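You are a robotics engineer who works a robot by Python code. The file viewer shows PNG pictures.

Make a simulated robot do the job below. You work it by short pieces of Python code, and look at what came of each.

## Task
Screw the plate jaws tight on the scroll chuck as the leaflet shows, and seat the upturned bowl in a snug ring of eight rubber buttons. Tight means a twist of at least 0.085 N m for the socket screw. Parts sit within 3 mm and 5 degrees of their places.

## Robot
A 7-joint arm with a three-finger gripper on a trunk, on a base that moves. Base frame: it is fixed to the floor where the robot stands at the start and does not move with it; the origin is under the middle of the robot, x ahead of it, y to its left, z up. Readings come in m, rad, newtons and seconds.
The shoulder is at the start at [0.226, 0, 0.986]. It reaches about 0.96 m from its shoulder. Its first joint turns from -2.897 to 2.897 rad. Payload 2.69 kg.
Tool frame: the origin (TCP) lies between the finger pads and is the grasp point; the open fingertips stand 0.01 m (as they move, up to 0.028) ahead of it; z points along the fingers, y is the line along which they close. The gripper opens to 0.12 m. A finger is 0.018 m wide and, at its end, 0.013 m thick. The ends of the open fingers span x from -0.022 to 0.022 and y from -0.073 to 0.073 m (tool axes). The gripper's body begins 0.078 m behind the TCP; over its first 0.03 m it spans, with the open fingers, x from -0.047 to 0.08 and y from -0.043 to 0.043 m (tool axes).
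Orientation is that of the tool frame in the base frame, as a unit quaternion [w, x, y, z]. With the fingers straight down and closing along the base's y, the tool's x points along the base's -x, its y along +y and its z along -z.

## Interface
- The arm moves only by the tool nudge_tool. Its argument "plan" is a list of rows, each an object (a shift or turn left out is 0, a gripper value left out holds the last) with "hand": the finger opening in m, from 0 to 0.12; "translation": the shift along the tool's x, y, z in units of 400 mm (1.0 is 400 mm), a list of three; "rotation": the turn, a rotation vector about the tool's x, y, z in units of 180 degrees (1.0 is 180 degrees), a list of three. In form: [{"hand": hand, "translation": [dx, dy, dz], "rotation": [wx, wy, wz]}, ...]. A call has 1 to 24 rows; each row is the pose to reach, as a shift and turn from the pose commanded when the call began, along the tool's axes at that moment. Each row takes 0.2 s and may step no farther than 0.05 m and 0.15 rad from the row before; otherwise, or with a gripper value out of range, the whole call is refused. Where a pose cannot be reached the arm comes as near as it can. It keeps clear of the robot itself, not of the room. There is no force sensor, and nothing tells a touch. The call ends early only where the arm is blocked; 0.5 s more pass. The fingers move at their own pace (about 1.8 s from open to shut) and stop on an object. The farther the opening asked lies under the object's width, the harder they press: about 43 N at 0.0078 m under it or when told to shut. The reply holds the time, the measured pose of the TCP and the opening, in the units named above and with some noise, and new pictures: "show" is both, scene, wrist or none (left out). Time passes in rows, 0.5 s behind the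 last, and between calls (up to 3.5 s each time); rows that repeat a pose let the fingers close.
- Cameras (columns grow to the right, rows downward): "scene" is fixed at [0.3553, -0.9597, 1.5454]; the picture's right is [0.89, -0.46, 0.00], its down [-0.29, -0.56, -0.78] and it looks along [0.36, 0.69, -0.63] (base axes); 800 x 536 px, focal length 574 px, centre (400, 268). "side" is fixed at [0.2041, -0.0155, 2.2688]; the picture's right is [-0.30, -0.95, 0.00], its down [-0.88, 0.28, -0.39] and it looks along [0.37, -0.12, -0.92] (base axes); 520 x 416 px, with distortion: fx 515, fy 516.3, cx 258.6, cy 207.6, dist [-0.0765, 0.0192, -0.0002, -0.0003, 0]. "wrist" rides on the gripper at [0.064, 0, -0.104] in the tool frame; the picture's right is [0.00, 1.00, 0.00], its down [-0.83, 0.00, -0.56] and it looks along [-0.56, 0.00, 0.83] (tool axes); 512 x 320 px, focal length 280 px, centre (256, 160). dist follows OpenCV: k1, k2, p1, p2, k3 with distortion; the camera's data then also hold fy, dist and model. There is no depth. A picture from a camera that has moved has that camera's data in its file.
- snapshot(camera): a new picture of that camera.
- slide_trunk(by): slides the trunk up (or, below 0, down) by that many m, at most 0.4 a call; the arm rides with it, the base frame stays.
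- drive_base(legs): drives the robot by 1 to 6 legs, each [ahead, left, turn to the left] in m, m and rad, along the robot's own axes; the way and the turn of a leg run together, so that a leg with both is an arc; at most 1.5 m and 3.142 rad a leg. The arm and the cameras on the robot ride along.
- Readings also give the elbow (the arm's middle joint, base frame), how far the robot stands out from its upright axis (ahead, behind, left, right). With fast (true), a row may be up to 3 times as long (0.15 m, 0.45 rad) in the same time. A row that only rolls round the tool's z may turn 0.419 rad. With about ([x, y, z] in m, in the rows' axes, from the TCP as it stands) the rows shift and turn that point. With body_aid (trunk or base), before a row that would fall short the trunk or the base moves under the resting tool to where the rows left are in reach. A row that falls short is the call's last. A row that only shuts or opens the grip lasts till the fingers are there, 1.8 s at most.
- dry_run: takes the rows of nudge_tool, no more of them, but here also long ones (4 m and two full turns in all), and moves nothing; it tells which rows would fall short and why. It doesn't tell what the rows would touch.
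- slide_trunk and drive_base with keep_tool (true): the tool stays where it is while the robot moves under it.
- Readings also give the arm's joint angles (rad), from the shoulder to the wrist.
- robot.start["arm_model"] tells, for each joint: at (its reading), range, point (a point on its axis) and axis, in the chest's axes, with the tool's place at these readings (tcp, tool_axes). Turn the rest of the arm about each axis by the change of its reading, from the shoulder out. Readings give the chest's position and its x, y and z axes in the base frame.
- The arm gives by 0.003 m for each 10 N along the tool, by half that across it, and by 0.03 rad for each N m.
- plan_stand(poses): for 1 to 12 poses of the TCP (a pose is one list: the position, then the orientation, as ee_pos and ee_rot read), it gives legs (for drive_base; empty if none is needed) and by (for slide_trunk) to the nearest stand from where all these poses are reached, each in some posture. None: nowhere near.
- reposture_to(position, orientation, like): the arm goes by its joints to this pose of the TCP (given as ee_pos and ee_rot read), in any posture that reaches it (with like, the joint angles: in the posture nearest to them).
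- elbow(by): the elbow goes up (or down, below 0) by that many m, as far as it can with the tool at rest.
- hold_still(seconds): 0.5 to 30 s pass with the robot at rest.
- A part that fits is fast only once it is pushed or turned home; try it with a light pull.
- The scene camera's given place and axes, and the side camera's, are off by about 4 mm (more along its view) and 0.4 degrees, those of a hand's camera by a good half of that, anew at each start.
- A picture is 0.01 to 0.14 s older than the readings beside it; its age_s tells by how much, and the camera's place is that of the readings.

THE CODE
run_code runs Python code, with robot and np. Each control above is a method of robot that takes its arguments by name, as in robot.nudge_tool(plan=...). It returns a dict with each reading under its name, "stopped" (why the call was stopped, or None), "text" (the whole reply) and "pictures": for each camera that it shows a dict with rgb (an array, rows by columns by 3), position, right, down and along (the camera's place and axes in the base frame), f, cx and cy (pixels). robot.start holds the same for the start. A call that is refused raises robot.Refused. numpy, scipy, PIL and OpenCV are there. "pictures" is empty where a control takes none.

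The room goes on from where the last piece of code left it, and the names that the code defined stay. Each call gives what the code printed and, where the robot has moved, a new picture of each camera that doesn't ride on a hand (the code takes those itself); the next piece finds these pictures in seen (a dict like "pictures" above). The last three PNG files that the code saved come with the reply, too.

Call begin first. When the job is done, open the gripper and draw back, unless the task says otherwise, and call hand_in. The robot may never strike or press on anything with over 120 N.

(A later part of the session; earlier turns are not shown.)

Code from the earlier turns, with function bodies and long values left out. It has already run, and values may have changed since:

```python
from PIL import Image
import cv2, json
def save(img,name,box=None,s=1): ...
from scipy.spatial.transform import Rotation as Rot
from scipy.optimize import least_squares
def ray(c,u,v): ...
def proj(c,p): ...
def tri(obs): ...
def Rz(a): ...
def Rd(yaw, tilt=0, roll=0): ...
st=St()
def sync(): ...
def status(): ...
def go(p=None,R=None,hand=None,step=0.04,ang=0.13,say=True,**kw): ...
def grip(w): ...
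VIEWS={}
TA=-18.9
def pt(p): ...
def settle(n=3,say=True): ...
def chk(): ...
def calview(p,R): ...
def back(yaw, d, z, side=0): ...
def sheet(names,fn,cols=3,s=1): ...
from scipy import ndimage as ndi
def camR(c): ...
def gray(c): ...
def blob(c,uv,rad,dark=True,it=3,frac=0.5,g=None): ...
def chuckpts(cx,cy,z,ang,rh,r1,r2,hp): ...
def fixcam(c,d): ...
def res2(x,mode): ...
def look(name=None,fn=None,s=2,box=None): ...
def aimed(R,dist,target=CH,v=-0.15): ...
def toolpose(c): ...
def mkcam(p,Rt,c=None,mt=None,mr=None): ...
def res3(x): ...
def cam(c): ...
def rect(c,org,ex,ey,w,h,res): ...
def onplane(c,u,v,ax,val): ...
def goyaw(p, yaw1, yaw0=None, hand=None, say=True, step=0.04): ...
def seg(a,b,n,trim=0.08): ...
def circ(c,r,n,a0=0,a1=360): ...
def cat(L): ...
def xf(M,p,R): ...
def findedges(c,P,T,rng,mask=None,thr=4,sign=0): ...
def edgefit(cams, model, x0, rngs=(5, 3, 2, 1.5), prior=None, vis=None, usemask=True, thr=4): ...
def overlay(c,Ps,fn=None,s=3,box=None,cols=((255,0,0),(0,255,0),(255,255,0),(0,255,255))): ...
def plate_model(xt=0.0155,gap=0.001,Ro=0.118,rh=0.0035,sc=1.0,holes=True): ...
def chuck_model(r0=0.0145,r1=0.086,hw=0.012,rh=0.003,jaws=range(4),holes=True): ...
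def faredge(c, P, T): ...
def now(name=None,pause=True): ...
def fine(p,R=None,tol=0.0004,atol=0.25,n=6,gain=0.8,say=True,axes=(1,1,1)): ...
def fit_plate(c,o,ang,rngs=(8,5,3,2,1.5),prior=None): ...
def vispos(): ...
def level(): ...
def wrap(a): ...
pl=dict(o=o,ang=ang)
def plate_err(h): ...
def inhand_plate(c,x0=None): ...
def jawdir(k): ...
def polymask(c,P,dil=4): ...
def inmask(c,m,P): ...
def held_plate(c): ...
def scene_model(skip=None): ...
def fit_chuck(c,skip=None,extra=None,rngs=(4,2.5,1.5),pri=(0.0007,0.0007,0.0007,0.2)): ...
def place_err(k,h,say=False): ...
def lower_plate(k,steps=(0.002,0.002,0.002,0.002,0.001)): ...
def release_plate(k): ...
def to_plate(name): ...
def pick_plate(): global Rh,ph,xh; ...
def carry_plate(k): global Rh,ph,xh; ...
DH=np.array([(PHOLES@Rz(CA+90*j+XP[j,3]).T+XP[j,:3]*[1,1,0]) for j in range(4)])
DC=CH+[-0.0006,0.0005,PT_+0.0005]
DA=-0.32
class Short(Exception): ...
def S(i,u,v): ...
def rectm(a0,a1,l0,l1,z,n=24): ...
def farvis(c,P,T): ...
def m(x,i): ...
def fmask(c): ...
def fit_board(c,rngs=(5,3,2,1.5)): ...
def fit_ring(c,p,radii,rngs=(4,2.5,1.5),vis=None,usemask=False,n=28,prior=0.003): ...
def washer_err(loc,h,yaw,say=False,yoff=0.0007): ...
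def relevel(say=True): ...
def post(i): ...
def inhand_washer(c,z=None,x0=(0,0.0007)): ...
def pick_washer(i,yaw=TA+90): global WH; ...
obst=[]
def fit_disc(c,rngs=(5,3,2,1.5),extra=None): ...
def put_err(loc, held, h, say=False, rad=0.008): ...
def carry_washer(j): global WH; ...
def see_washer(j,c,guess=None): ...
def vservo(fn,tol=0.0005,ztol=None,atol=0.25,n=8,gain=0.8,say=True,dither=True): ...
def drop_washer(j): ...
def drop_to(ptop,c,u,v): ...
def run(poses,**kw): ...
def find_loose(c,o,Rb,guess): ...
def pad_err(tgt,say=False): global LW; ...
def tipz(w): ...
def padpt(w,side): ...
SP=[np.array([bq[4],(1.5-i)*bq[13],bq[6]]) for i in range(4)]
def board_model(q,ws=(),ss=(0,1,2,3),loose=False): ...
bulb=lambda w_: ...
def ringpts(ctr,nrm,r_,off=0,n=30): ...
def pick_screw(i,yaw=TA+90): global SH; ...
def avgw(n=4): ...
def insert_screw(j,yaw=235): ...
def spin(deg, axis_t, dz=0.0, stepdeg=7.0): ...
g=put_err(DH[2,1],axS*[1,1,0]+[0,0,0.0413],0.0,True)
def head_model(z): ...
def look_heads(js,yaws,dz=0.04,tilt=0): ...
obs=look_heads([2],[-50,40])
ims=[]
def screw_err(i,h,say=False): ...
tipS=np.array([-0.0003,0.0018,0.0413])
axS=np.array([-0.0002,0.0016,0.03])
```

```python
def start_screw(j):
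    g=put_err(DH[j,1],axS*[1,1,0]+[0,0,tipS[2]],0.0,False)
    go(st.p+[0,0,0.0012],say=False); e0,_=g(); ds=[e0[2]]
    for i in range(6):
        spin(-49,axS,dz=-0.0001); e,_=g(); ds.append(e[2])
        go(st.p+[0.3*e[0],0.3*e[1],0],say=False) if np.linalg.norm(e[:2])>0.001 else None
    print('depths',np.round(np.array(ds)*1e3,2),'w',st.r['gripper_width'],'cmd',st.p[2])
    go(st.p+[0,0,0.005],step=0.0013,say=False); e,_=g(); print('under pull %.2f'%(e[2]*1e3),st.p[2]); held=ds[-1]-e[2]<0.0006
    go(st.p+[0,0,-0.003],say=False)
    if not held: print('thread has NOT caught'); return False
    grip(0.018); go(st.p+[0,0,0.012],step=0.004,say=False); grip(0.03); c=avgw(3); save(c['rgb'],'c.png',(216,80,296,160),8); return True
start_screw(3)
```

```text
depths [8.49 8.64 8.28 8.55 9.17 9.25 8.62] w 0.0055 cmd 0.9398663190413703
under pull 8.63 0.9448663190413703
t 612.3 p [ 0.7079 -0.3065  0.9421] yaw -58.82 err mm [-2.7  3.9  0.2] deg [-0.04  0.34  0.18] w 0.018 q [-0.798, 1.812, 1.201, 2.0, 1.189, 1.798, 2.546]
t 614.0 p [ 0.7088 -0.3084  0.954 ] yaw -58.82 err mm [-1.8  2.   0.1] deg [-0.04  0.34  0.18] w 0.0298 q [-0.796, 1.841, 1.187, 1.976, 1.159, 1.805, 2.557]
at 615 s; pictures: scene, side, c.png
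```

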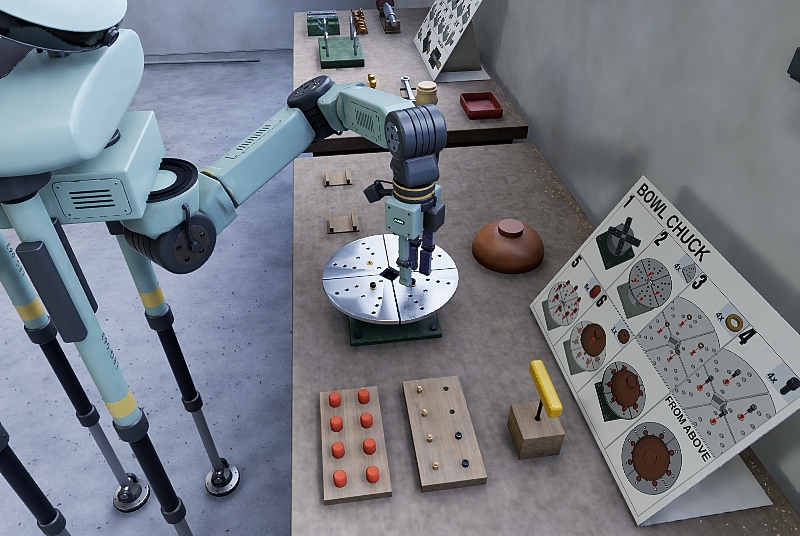

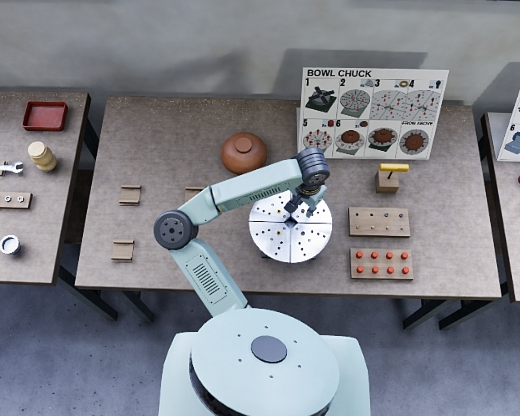

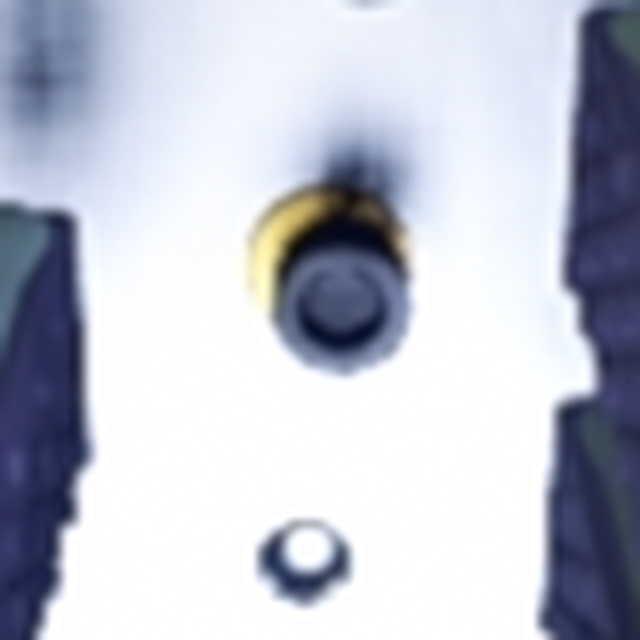

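```python
def screw_err(i,h,say=False):
    def fn():
        c=now(pause=False); o,R=fit_board(c); q=o+R@SP[i]; pl['w']=q
        e=q+[0,0,h]-c['R'][:,1]*0.0012-(c['p']+(c['R'][:,2]-[0,0,-1])*0.027)
        if say: print('err',np.round(e*1e3,2),'TCP over board %.2f'%((c['p'][2]-o[2])*1e3),edgefit.info)
        return e,0.
    return fn
c=pick_screw(2); Image.open('a.png').save('b.png'); tipS[2]=SH+0.0413-0.0239; print(SH,tipS)
if 0.004<st.r['gripper_width']<0.0085:
    go([*st.p[:2],0.985],step=0.02,say=False); d=insert_screw(1)
    if 0.0078<d<0.0095: start_screw(1)
```

```text
lean [-0.03 -0.37 -0.  ] -> [-0.04 -0.38 -0.  ]
servo 2 left mm [-0.13 -0.02  0.01] deg 0.00 (102, 0.1)
err [-0.13 -0.02 -9.  ] TCP over board 38.12 (102, 0.11)
err [-0.27  0.29 -0.18] TCP over board 29.30 (104, 0.08)
servo 1 left mm [-0.27  0.29 -0.18] deg 0.00 (104, 0.08)
t 623.1 p [ 0.6521 -0.5605  0.8664] yaw 70.94 err mm [-3.4  3.3  0.6] deg [ 0.08  0.61 -0.16] w 0.0119 q [-0.091, 1.862, 1.576, 1.539, 1.274, 1.574, 0.122]
t 623.9 p [ 0.6522 -0.5605  0.8667] yaw 71.04 err mm [-3.3  3.3  0.9] deg [ 0.14  0.52 -0.06] w 0.0066 q [-0.091, 1.862, 1.576, 1.539, 1.274, 1.574, 0.124]
t 627.1 p [ 0.6518 -0.5615  0.8907] yaw 70.94 err mm [-3.7  2.3  0.9] deg [ 0.17  0.68 -0.16] w 0.0061 q [-0.084, 1.89, 1.55, 1.513, 1.246, 1.609, 0.133]
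0.023979786338055222 [-0.0003  0.0018  0.0414]
lean [ 0.03 -0.35  0.  ] -> [ 0.02 -0.33  0.  ]
servo 2 left mm [-0.59  0.32  0.39] deg 0.00 (531, 0.38)
servo 10 left mm [-0.25  0.34 -0.16] deg 0.00 (535, 0.34)
disc [ 1.  -0.4 -0.1] err [-0.25  0.31 -2.07] TCP over disc 43.46 cmd 0.9525 (537, 0.36)
disc [ 1.4 -0.1 -0.6] err [-1.38 -0.61 -0.92] TCP over disc 42.31 cmd 0.9514 (545, 0.35)
disc [ 0.5 -0.2  0.3] err [-0.09  0.37 -0.67] TCP over disc 42.06 cmd 0.9514 (538, 0.33)
disc [-0.2 -0.5 -0.1] err [-0.19  0.42  0.64] TCP over disc 40.75 cmd 0.9499 (532, 0.37)
disc [ 0.4 -0.8 -0.1] err [-0.11  0.49  2.98] TCP over disc 38.41 cmd 0.9484 (529, 0.34)
disc [-0.5 -0.4 -0.7] err [-0.58 -0.45  3.79] TCP over disc 37.60 cmd 0.9469 (526, 0.37)
disc [-0.8 -0.6  0.1] err [-0.33  0.11  5.43] TCP over disc 35.96 cmd 0.9454 (524, 0.39)
disc [-0.4 -0.3 -0.1] err [-0.32 -0.16  6.44] TCP over disc 34.95 cmd 0.9439 (529, 0.37)
disc [0.5 0.2 0.4] err [-0.07 -0.22  7.37] TCP over disc 34.02 cmd 0.9424 (521, 0.4)
disc [0.3 0.  0.3] err [-0.11 -0.31  7.27] TCP over disc 34.12 cmd 0.9409 (524, 0.37)
tip depth under the plate top 7.27, pressed by 2.56
at 646 s; pictures: scene, side, b.png, a.png
```

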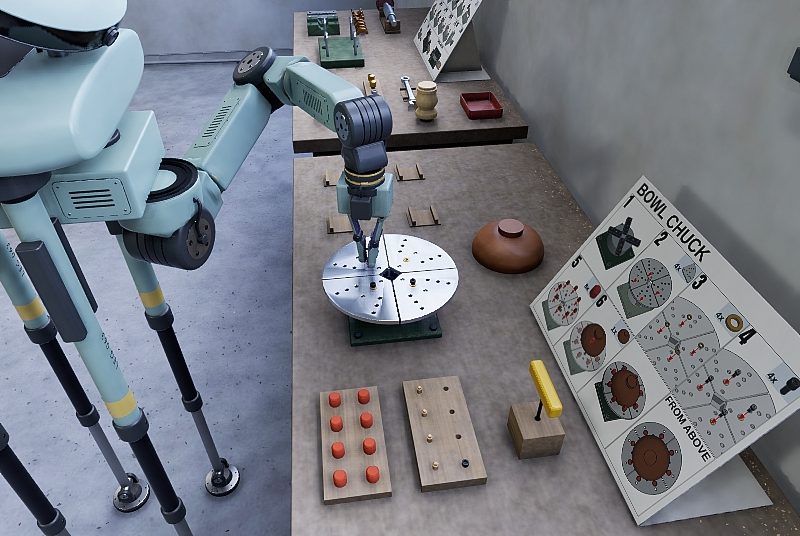

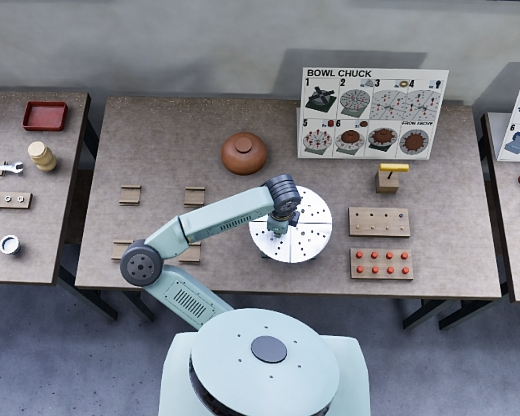

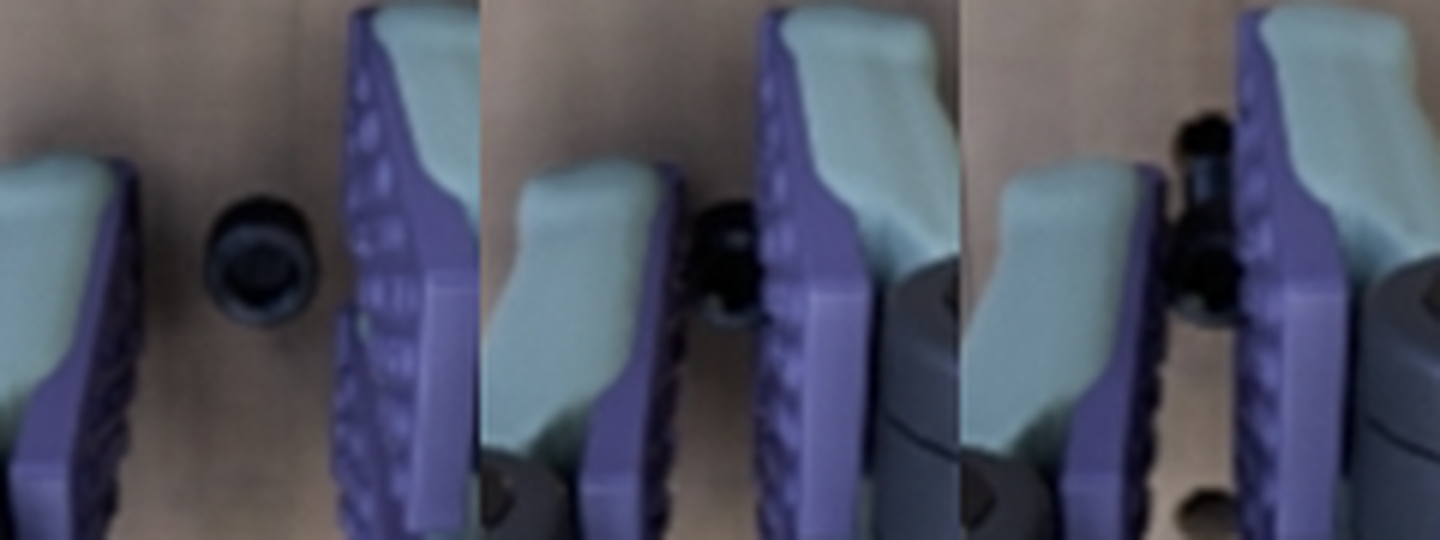

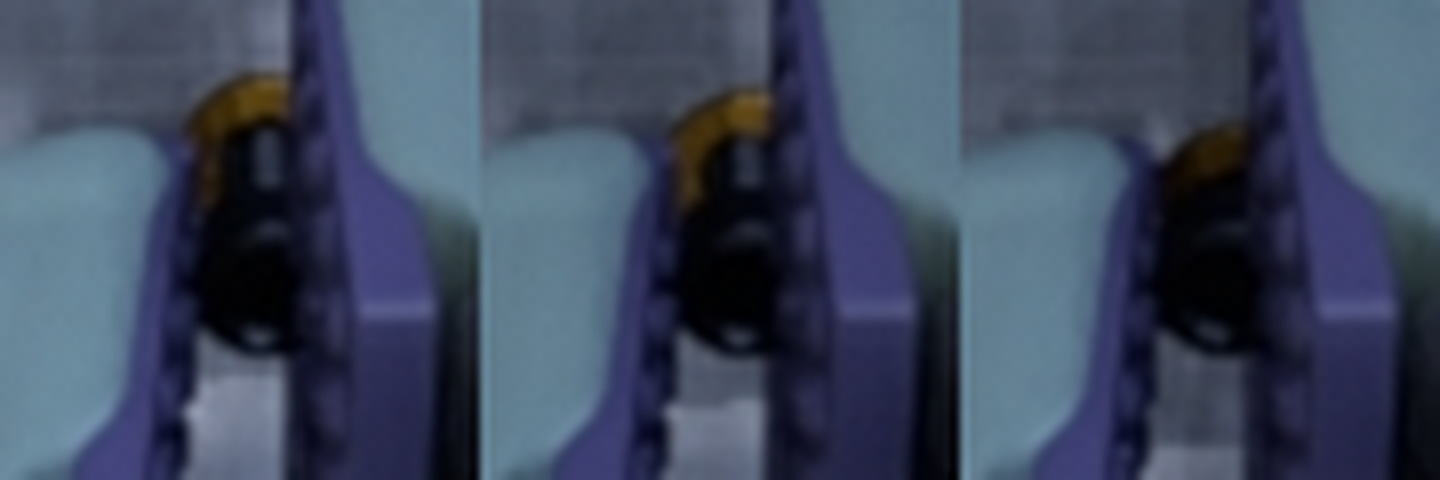

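```python
axS=np.array([-0.0001,0.0013,0.03]); ok=start_screw(1)
```

```text
depths [7.27 7.37 7.62 7.37 7.74 8.29 7.98] w 0.0057 cmd 0.9415303241077209
under pull 7.86 0.9465303241077209
t 658.3 p [ 0.6665 -0.2244  0.944 ] yaw -59.08 err mm [-2.1  1.4  0.5] deg [ 0.15  0.39 -0.08] w 0.0181 q [-1.063, 1.799, 1.087, 2.225, 1.08, 1.799, 2.566]
t 660.0 p [ 0.6657 -0.2239  0.9557] yaw -58.98 err mm [-2.9  1.9  0.2] deg [0.09 0.29 0.02] w 0.0302 q [-1.059, 1.813, 1.063, 2.204, 1.058, 1.815, 2.567]
at 661 s; pictures: scene, side, c.png
```

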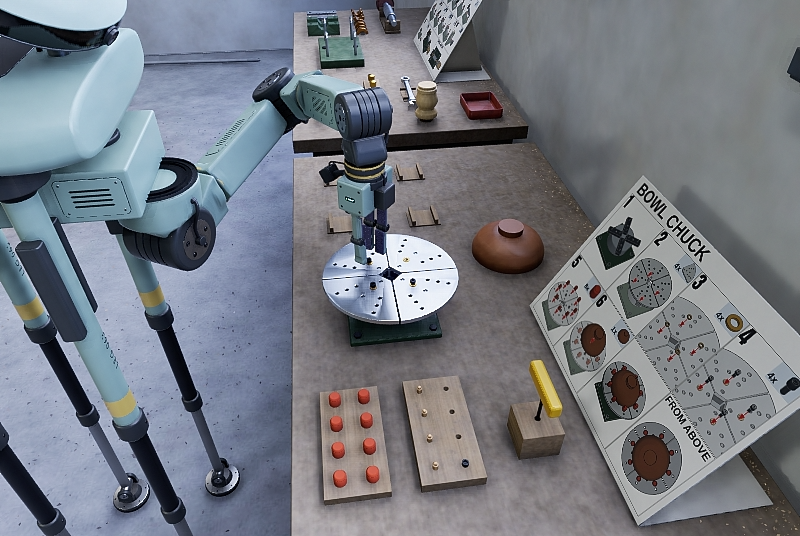

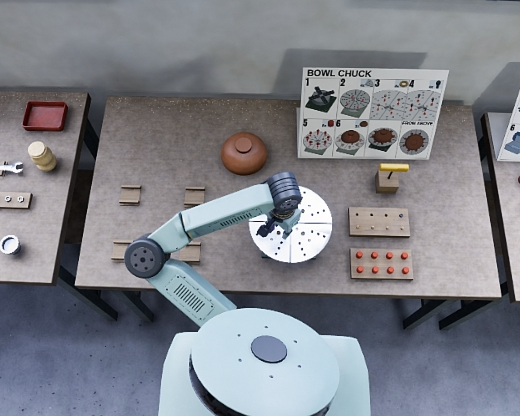

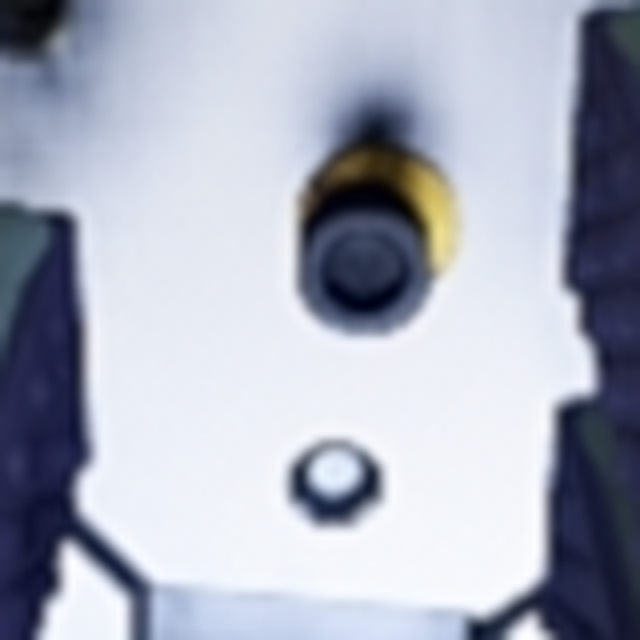

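```python
print([ (np.round(p*1e3,1),r_,h) for p,r_,h in obst])
c=pick_screw(3); tipS[2]=SH+0.0413-0.0239; print(SH,tipS); status()
```

```text
[(array([42.8, 21.2,  0. ]), 0.008, 0.011), (array([-21. ,  42.5,   0. ]), 0.008, 0.011), (array([-42.6, -21.3,   0. ]), 0.008, 0.011), (array([ 21.3, -42.4,   0. ]), 0.008, 0.011)]
lean [-0.4  -0.58 -0.  ] -> [-0.09 -0.06 -0.  ]
servo 3 left mm [-0.48  0.29 -0.64] deg 0.00 (79, 0.07)
err [-0.48  0.32 -9.67] TCP over board 38.80 (79, 0.08)
err [-0.42  0.17 -0.38] TCP over board 29.51 (79, 0.08)
servo 1 left mm [-0.42  0.17 -0.38] deg 0.00 (79, 0.08)
t 669.5 p [ 0.6375 -0.603   0.866 ] yaw 70.87 err mm [-2.   2.5 -0.6] deg [-0.04  0.77 -0.23] w 0.0122 q [0.038, 1.895, 1.648, 1.41, 1.234, 1.543, 0.14]
t 670.3 p [ 0.6374 -0.603   0.8663] yaw 70.87 err mm [-2.1  2.5 -0.3] deg [-0.04  0.77 -0.23] w 0.0064 q [0.038, 1.895, 1.648, 1.41, 1.234, 1.543, 0.14]
t 673.4 p [ 0.6358 -0.6033  0.8924] yaw 70.87 err mm [-3.7  2.2  1.8] deg [-0.04  0.77 -0.23] w 0.0064 q [0.044, 1.925, 1.623, 1.386, 1.21, 1.581, 0.15]
0.024179911073021865 [-0.0003  0.0018  0.0416]
t 673.9 p [ 0.6358 -0.6033  0.8922] yaw 70.87 err mm [-3.7  2.2  1.6] deg [-0.04  0.77 -0.23] w 0.0064 q [0.044, 1.925, 1.623, 1.386, 1.21, 1.58, 0.15]
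at 674 s; pictures: scene, side, a.png
```

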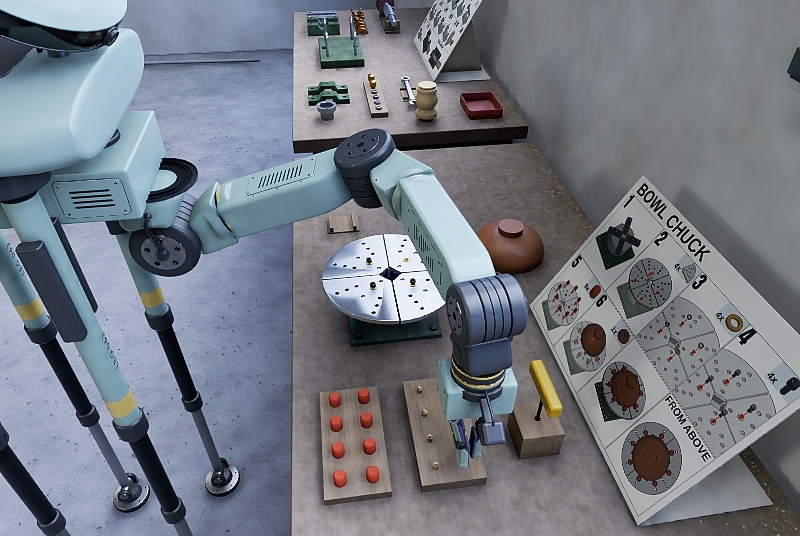

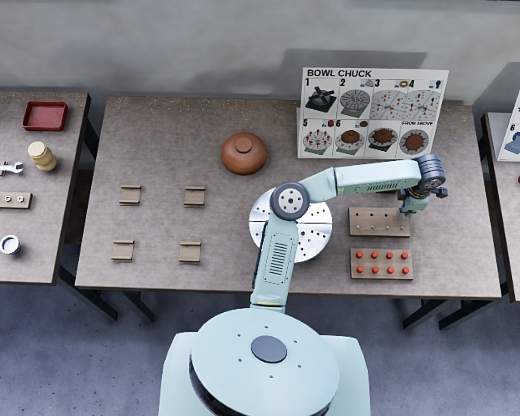

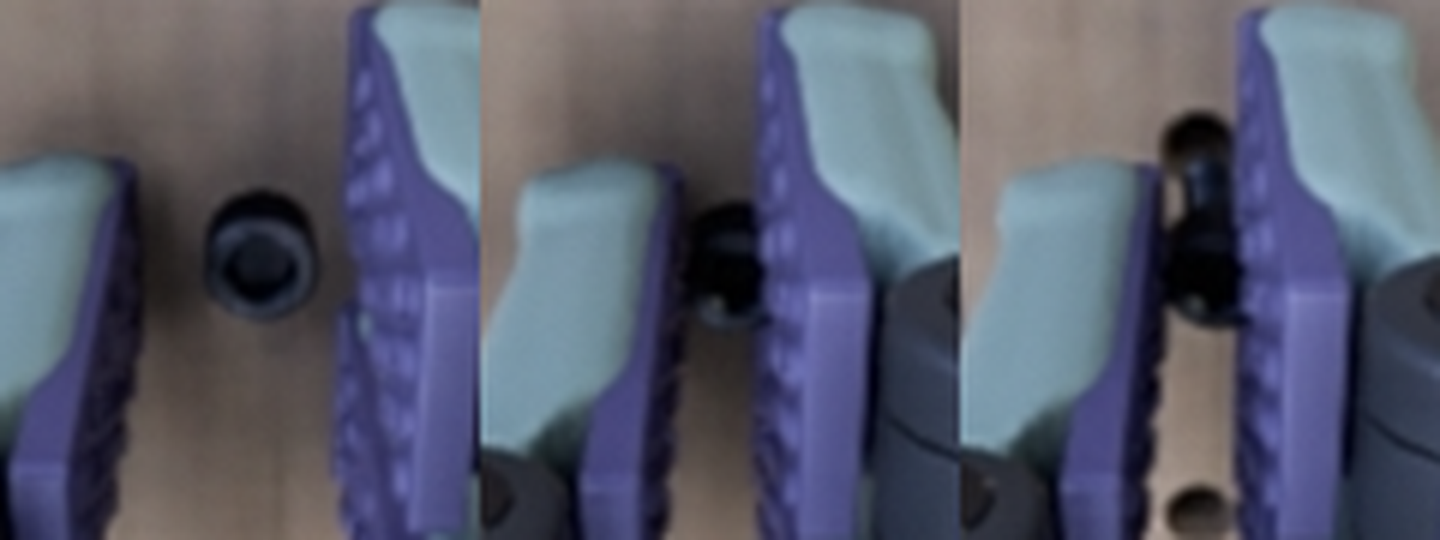

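```python
go([*st.p[:2],0.985],step=0.02); d=insert_screw(0); print(d)
```

```text
t 675.5 p [ 0.6369 -0.6015  0.9853] yaw 70.87 err mm [-2.6  4.   0.3] deg [-0.04  0.77 -0.23] w 0.0064 q [0.082, 2.032, 1.548, 1.237, 1.133, 1.73, 0.209]
lean [-0.22 -0.5  -0.  ] -> [ 0.02 -0.15  0.  ]
servo 2 left mm [-0.38 -0.54 -0.35] deg 0.00 (680, 0.27)
servo 11 left mm [-0.26  0.15  0.32] deg 0.00 (682, 0.29)
disc [-0.2 -0.8  0.2] err [ 0.68 -0.26 -1.37] TCP over disc 42.96 cmd 0.9527 (682, 0.29)
disc [ 0.6 -0.7  0.1] err [ 0.54 -0.27 -0.29] TCP over disc 41.87 cmd 0.9516 (684, 0.29)
disc [ 0.4 -0.6  0.1] err [ 0.48 -0.17 -0.32] TCP over disc 41.90 cmd 0.9516 (683, 0.29)
disc [ 0.7 -0.4 -0.4] err [-0.03 -0.36  0.76] TCP over disc 40.82 cmd 0.9501 (682, 0.31)
disc [-0.1  0.  -0.3] err [0.35 0.24 2.26] TCP over disc 39.32 cmd 0.9486 (687, 0.33)
disc [ 0.1 -0.1  0.3] err [-0.08 -0.41  4.3 ] TCP over disc 37.28 cmd 0.9471 (690, 0.34)
disc [ 0.2 -0.5 -0.7] err [0.38 0.4  5.39] TCP over disc 36.19 cmd 0.9456 (692, 0.38)
disc [ 0.5 -0.5 -0.7] err [-0.61  0.36  6.88] TCP over disc 34.70 cmd 0.9441 (700, 0.37)
disc [ 0.1 -0.1 -0.2] err [-0.5   0.19  7.56] TCP over disc 34.02 cmd 0.9426 (702, 0.36)
disc [ 0.1 -0.1 -0.3] err [-0.51  0.23  7.6 ] TCP over disc 33.98 cmd 0.9411 (705, 0.36)
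tip depth under the plate top 7.60, pressed by 2.59
0.007595001144564462
at 693 s; pictures: scene, side, a.png
```

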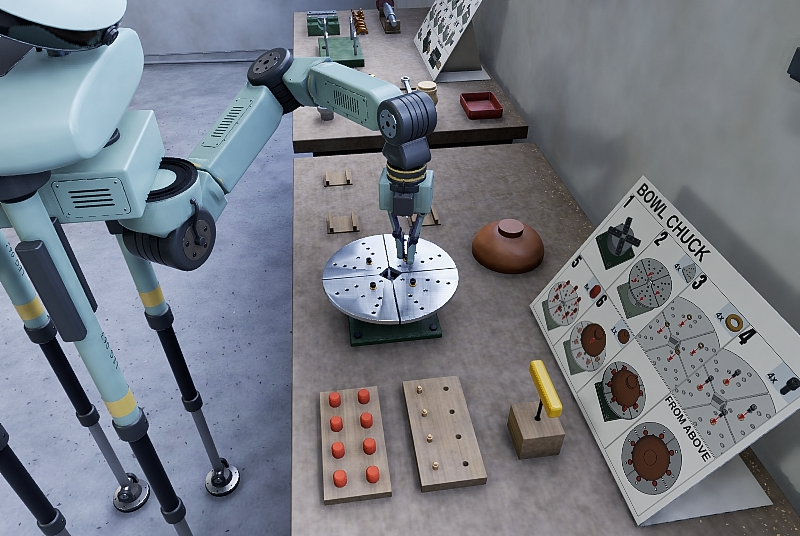

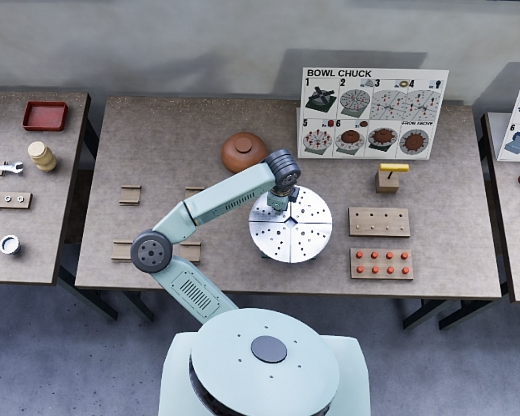

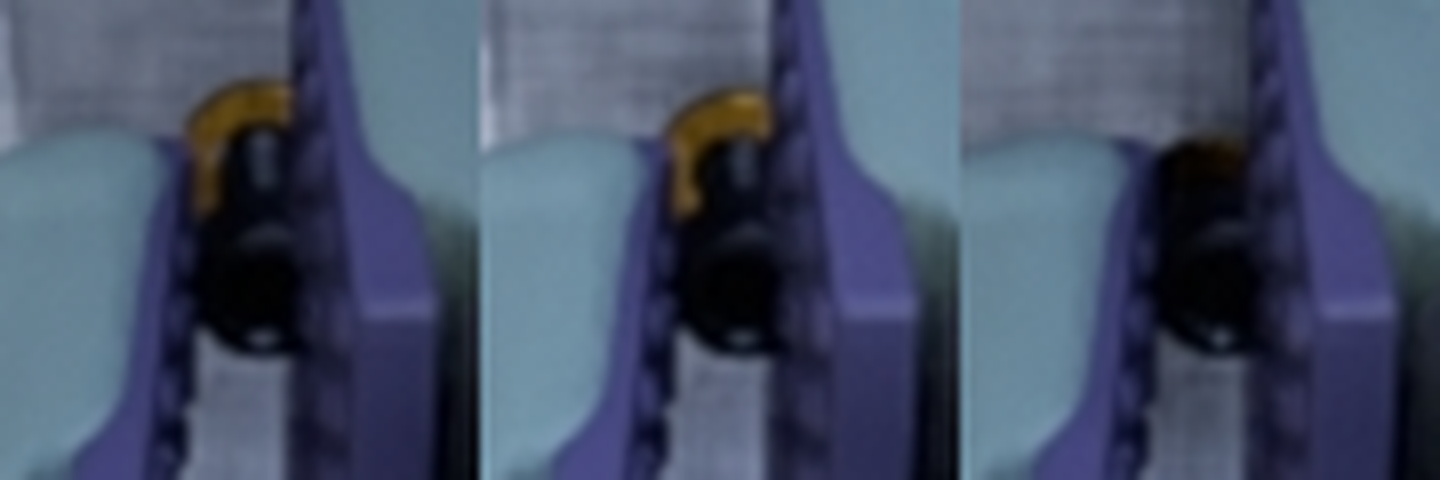

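```python
print(start_screw(0))
```

```text
depths [7.56 8.18 7.92 7.61 8.34 8.66 8.15] w 0.0057 cmd 0.9416908842785802
under pull 8.08 0.9466908842785802
t 705.7 p [ 0.7294 -0.2425  0.9451] yaw -58.82 err mm [-3.7  5.   1.4] deg [0.02 0.22 0.18] w 0.0178 q [-0.984, 1.819, 1.183, 2.028, 1.168, 1.798, 2.698]
t 707.4 p [ 0.7299 -0.245   0.9562] yaw -58.82 err mm [-3.2  2.5  0.5] deg [0.02 0.22 0.18] w 0.0299 q [-0.977, 1.834, 1.164, 2.005, 1.148, 1.813, 2.702]
True
at 708 s; pictures: scene, side, c.png
```

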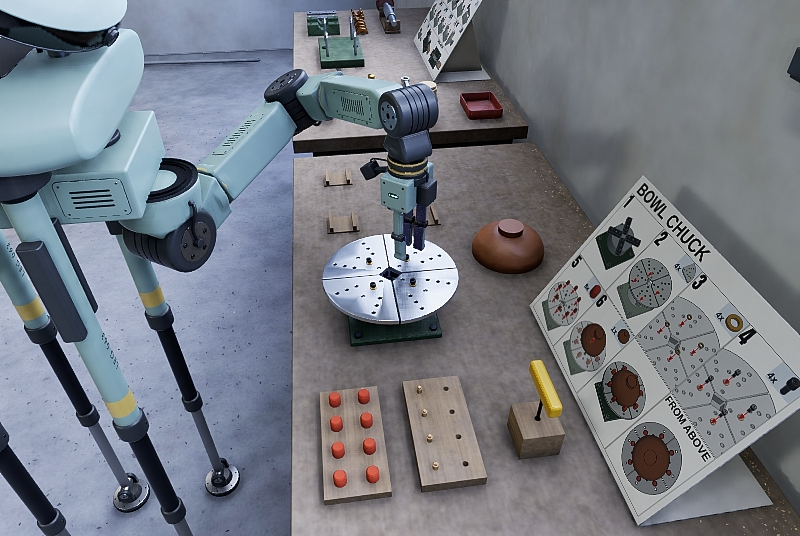

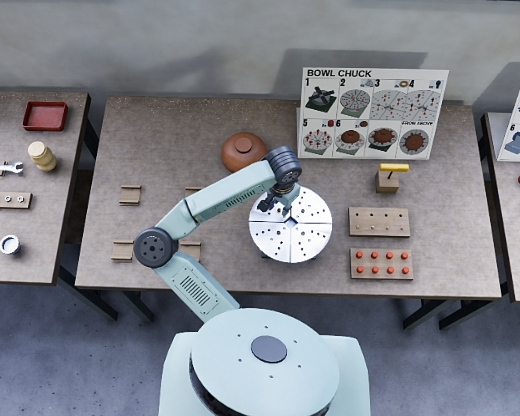

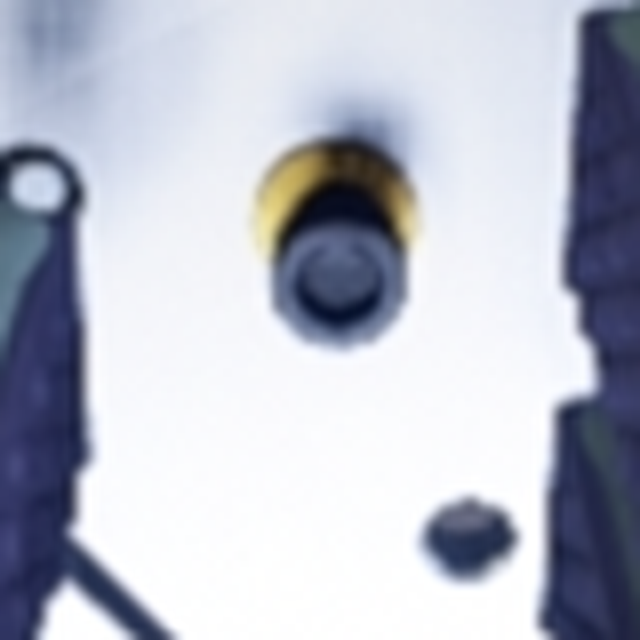

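```python
print(list(VIEWS))
sheet([VIEWS['key0']['rgb'],VIEWS['key1']['rgb']],'a.png',2,1.5)
```

```text
['c1', 'c2', 'k0', 'k1', 'k2', 'k3', 'k4', 'k5', 'k6', 'k7', 'k8', 'k9', 'k10', 'k11', 'k12', 'k13', 'k14', 'k15', 'k16', 'k17', 'k18', 'k19', 'k20', 'k21', 'leaf0', 'leaf1', 'key0', 'key1', 'ws0', 'bt0', 'g100', 'g60', 'g30', 'g15', 'g8', 'g0', 'pA90', 'pA180', 'pA270']
at 708 s; pictures: a.png
```

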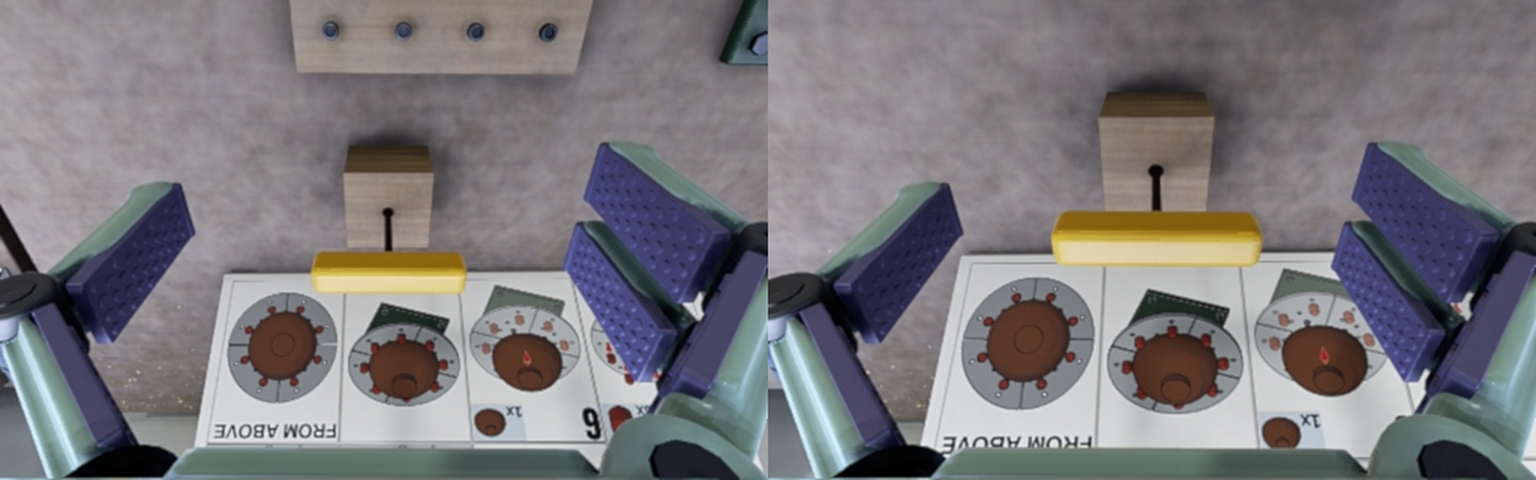

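```python
go([*st.p[:2],1.0],step=0.02,say=False)
KP=np.array([0.7505,-0.6025,0.937]); KV=[]
for y in [TA-55,TA,TA+45,TA+90,TA+135]:
    R=Rd(y); goyaw([*(KP+R[:,0]*0.035)[:2],0.992],y,hand=0.06); c=avgw(3); KV.append(c)
sheet([c['rgb'] for c in KV],'a.png',2,1.5)
```

```text
t 711.2 p [ 0.7384 -0.5654  0.9894] yaw -73.99 err mm [-2.4  3.5 -2.6] deg [ 0.28  0.37 -0.09] w 0.06 q [0.002, 1.946, 1.459, 1.079, 1.276, 1.847, 2.958]
t 713.6 p [ 0.7158 -0.5886  0.9927] yaw -18.64 err mm [-1.6  2.6  0.7] deg [0.17 0.32 0.26] w 0.06 q [0.066, 1.988, 1.531, 1.045, 1.215, 1.81, 1.97]
t 715.8 p [ 0.7162 -0.6131  0.9916] yaw 26.13 err mm [-2.9  4.8 -0.4] deg [0.34 0.55 0.03] w 0.06 q [0.173, 2.005, 1.637, 0.899, 1.176, 1.794, 1.251]
t 717.9 p [ 0.7376 -0.6336  0.9904] yaw 71.36 err mm [-1.6  2.  -1.6] deg [0.21 0.29 0.26] w 0.06 q [0.29, 1.993, 1.73, 0.675, 1.176, 1.805, 0.586]
t 720.1 p [ 0.7643 -0.6313  0.991 ] yaw 116.25 err mm [-1.6  2.6 -1. ] deg [0.36 0.58 0.14] w 0.06 q [0.377, 1.972, 1.801, 0.454, 1.182, 1.843, -0.056]
at 721 s; pictures: scene, side, a.png
```

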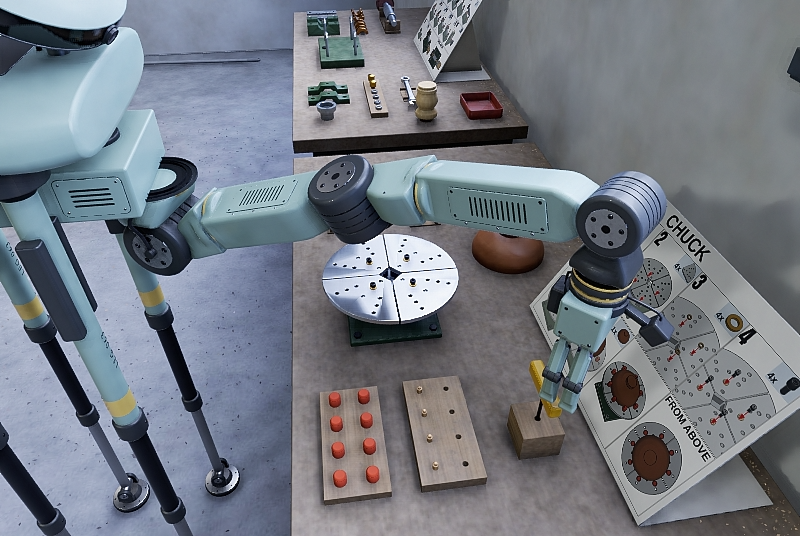

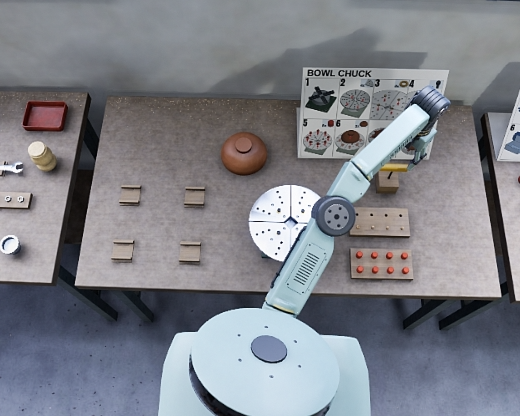

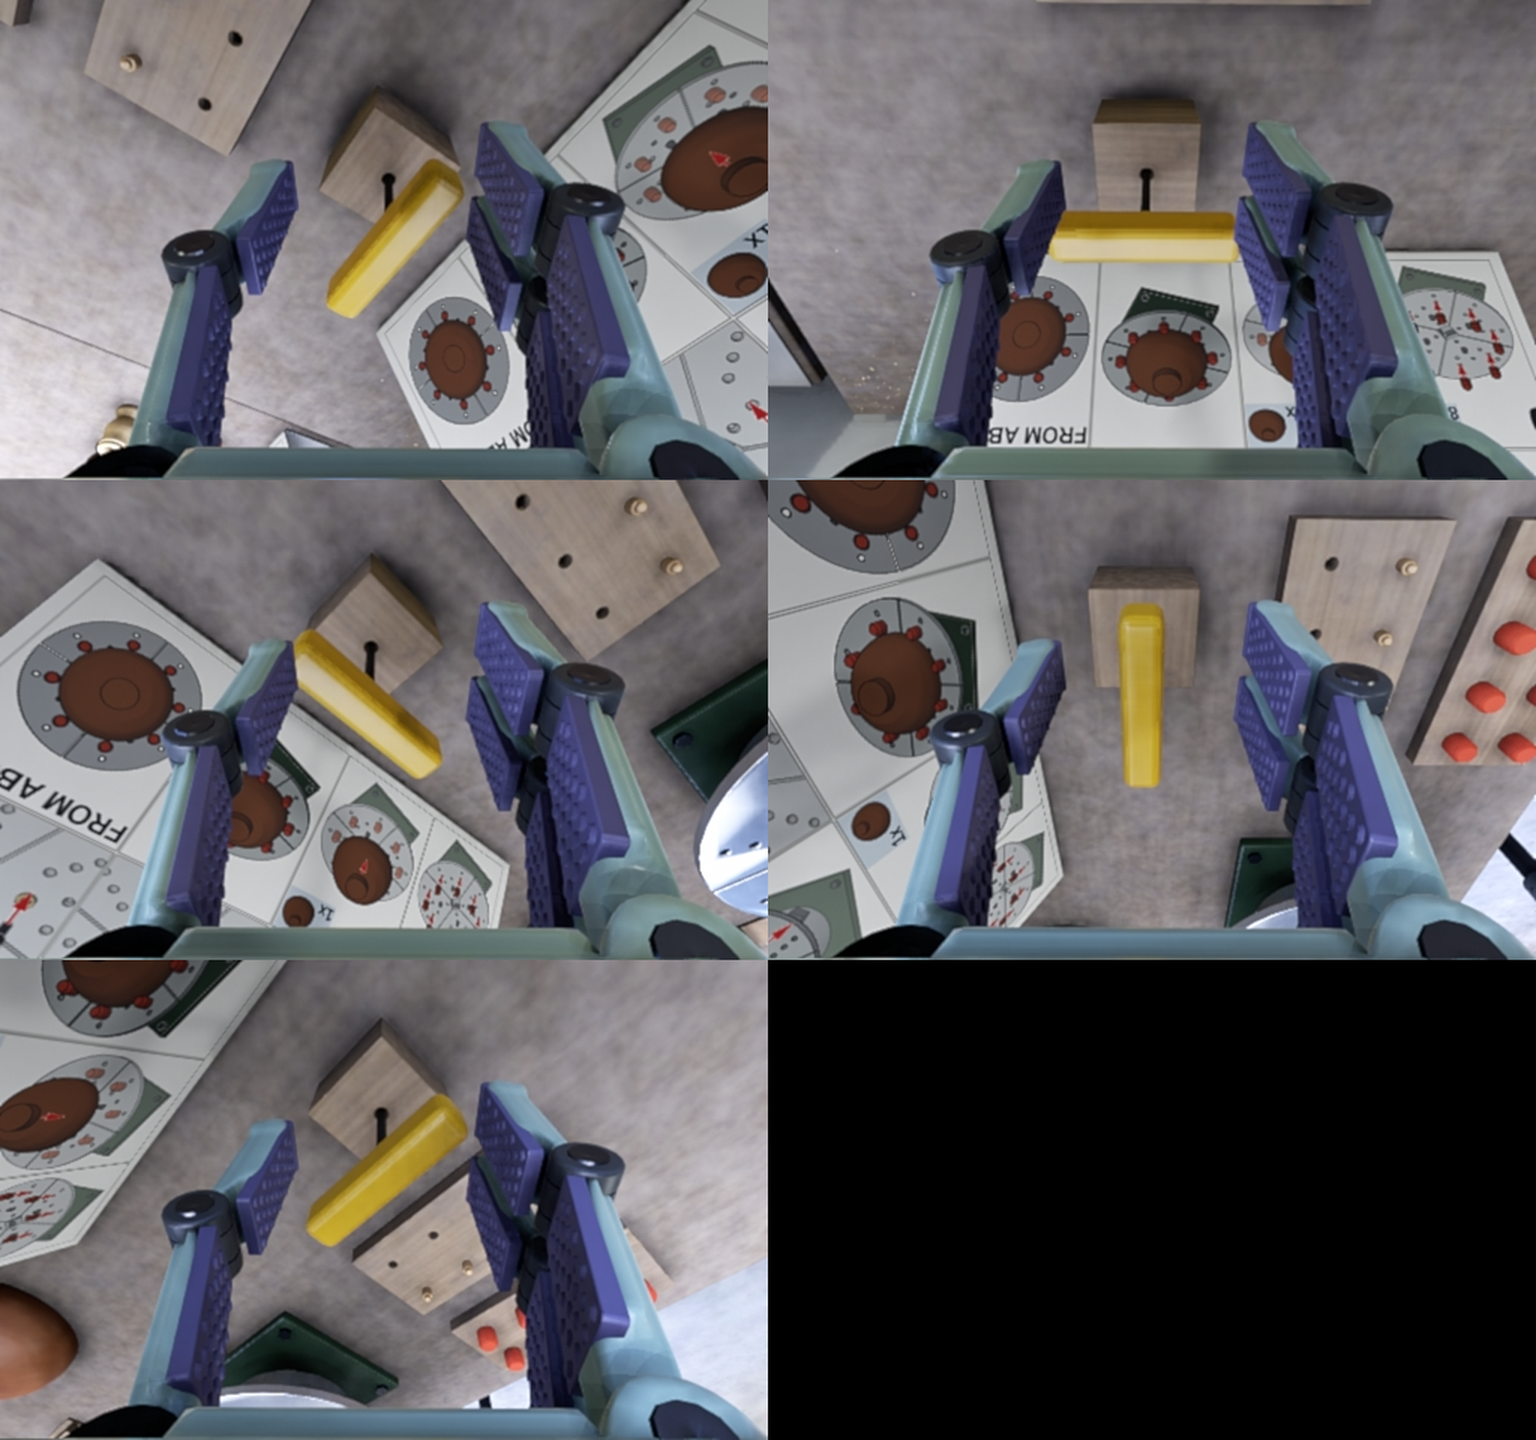

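```python
hole,res=tri([(KV[0],389/1.5,179/1.5),(KV[1],378/1.5,174/1.5),(KV[2],371/1.5,167/1.5),(KV[4],381/1.5,153/1.5)]); print(hole,pt(hole),res)
for nm,ob in dict(c1=[(KV[1],325/1.5,123/1.5),(KV[0],320/1.5,187/1.5),(KV[2],373/1.5,92/1.5)],c2=[(KV[1],432/1.5,123/1.5),(KV[0],375/1.5,105/1.5),(KV[2],441/1.5,165/1.5)]).items():
    p_,res=tri([(c,u,v) for c,u,v in ob]); print(nm,pt(p_),res)
def ymask(c):
    hsv=cv2.cvtColor(c['rgb'],cv2.COLOR_RGB2HSV); m=(hsv[...,0]>17)&(hsv[...,0]<35)&(hsv[...,1]>70)&(hsv[...,2]>90)
    lab,n=ndi.label(m); i=np.argmax(np.bincount(lab.ravel())[1:])+1; return ndi.binary_fill_holes(lab==i)
# rounded box silhouettes by support function
def sil_pts(c):
    m=ymask(c); cs,_=cv2.findContours(m.astype(np.uint8),cv2.RETR_EXTERNAL,cv2.CHAIN_APPROX_NONE); q=max(cs,key=len)[:,0,:]+0.5
    fm=ndi.binary_dilation(fmask(c),iterations=1); ok=~fm[q[:,1].astype(int),q[:,0].astype(int)]
    return q[ok]
def ray_box_dist(c,q,o,R,half,r):
    D=np.array([ray(c,u,v)[1] for u,v in q]); O=ray(c,*q[0])[0]
    t0=(o-O)@D.T; ts=t0[:,None]+np.linspace(-0.05,0.05,201)[None]
    P=(O+D[:,None,:]*ts[...,None]-o)@R; d=np.abs(P)-(half-r)
    sd=np.linalg.norm(np.maximum(d,0),axis=2)+np.minimum(d.max(2),0)-r
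    return sd.min(1)
Q=[sil_pts(c)[::3] for c in KV]
def f_(x):
    R=Rz(x[3])@Rot.from_euler('xy',x[8:10],degrees=True).as_matrix()
    return np.concatenate([ray_box_dist(c,q,x[:3]+np.r_[x[10+2*i:12+2*i],0],R,x[4:7],x[7])*1e3+0.3 for i,(c,q) in enumerate(zip(KV,Q))]+[x[10:]*1e3*1.0,x[8:10]*0.5])
s_=least_squares(f_,[hole[0],hole[1],0.928,TA,0.008,0.04,0.009,0.003,0,0]+[0]*10,loss='soft_l1',f_scale=0.3,x_scale=[1e-3]*3+[1]+[1e-3]*4+[1,1]+[1e-3]*10)
print(np.round(s_.x,4),np.median(abs(s_.fun)))
```

```text
[ 0.7521 -0.6047  0.8692] [ 0.9074 -0.3284  0.8692] [array([-0. , -0.2]), array([ 0.4, -0.6]), array([-1.5,  0.3]), array([0.1, 0.6])]
c1 [ 0.8768 -0.3568  0.8697] [array([ 1. , -1.2]), array([-0.8,  0.2]), array([-1.6,  1.1])]
c2 [ 0.8775 -0.2989  0.867 ] [array([ 0. , -0.9]), array([0.4, 0.6]), array([-0. ,  0.3])]
[  0.7517  -0.6045   0.9383 -18.7982   0.0082   0.0409   0.0092  -0.0586   0.3903  -2.2381   0.0001   0.0004   0.0001   0.0001  -0.0016   0.0003  -0.0001
  -0.0011   0.0004  -0.0014] 0.2833973256885833
at 721 s; pictures: none, as the robot has not moved
```

```python
def ymask(c):
    hsv=cv2.cvtColor(c['rgb'],cv2.COLOR_RGB2HSV); m=(hsv[...,0]>18)&(hsv[...,0]<38)&(hsv[...,1]>45)&(hsv[...,2]>90)
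    lab,n=ndi.label(ndi.binary_opening(m)); i=np.argmax(np.bincount(lab.ravel())[1:])+1; return ndi.binary_fill_holes(lab==i)
Q=[sil_pts(c)[::3] for c in KV]
x0=np.array([hole[0],hole[1],0.935,TA,0.008,0.042,0.009,0.003,0,0]+[0]*10)
lb=np.full(20,-np.inf); ub=-lb; lb[7]=0.001; ub[7]=0.007
s_=least_squares(f_,x0,bounds=(lb,ub),loss='soft_l1',f_scale=0.3,x_scale=[1e-3]*3+[1]+[1e-3]*4+[1,1]+[1e-3]*10)
print(np.round(s_.x,4),np.median(abs(s_.fun))); KX=s_.x.copy()
def boxedges(h):
    L=[]
    for ax in range(3):
        o_=[i for i in range(3) if i!=ax]
        for s1 in(-1,1):
            for s2 in(-1,1):
                a=np.zeros(3);a[o_[0]]=s1*h[o_[0]];a[o_[1]]=s2*h[o_[1]];b=a.copy();a[ax]=-h[ax];b[ax]=h[ax];L.append(seg(a,b,15,0))
    return cat(L)
ims=[]
for i,c in enumerate(KV):
    R=Rz(KX[3])@Rot.from_euler('xy',KX[8:10],degrees=True).as_matrix(); o=KX[:3]+np.r_[KX[10+2*i:12+2*i],0]
    im=overlay(c,[xf(boxedges(KX[4:7]),o,R)[0],seg(o,o+R@[0,0,-0.069],10,0)[0]],None,3,(176,50,336,220)); ims.append(im)
sheet(ims,'a.png',3,1)
```

```text
[  0.752   -0.605    0.9379 -18.8961   0.009    0.0424   0.011    0.0052   0.4575  -0.8366   0.0001   0.0001   0.0004  -0.      -0.0008   0.0009  -0.0004
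  -0.0002   0.0002  -0.0002] 0.18300457725947683
at 721 s; pictures: a.png
```

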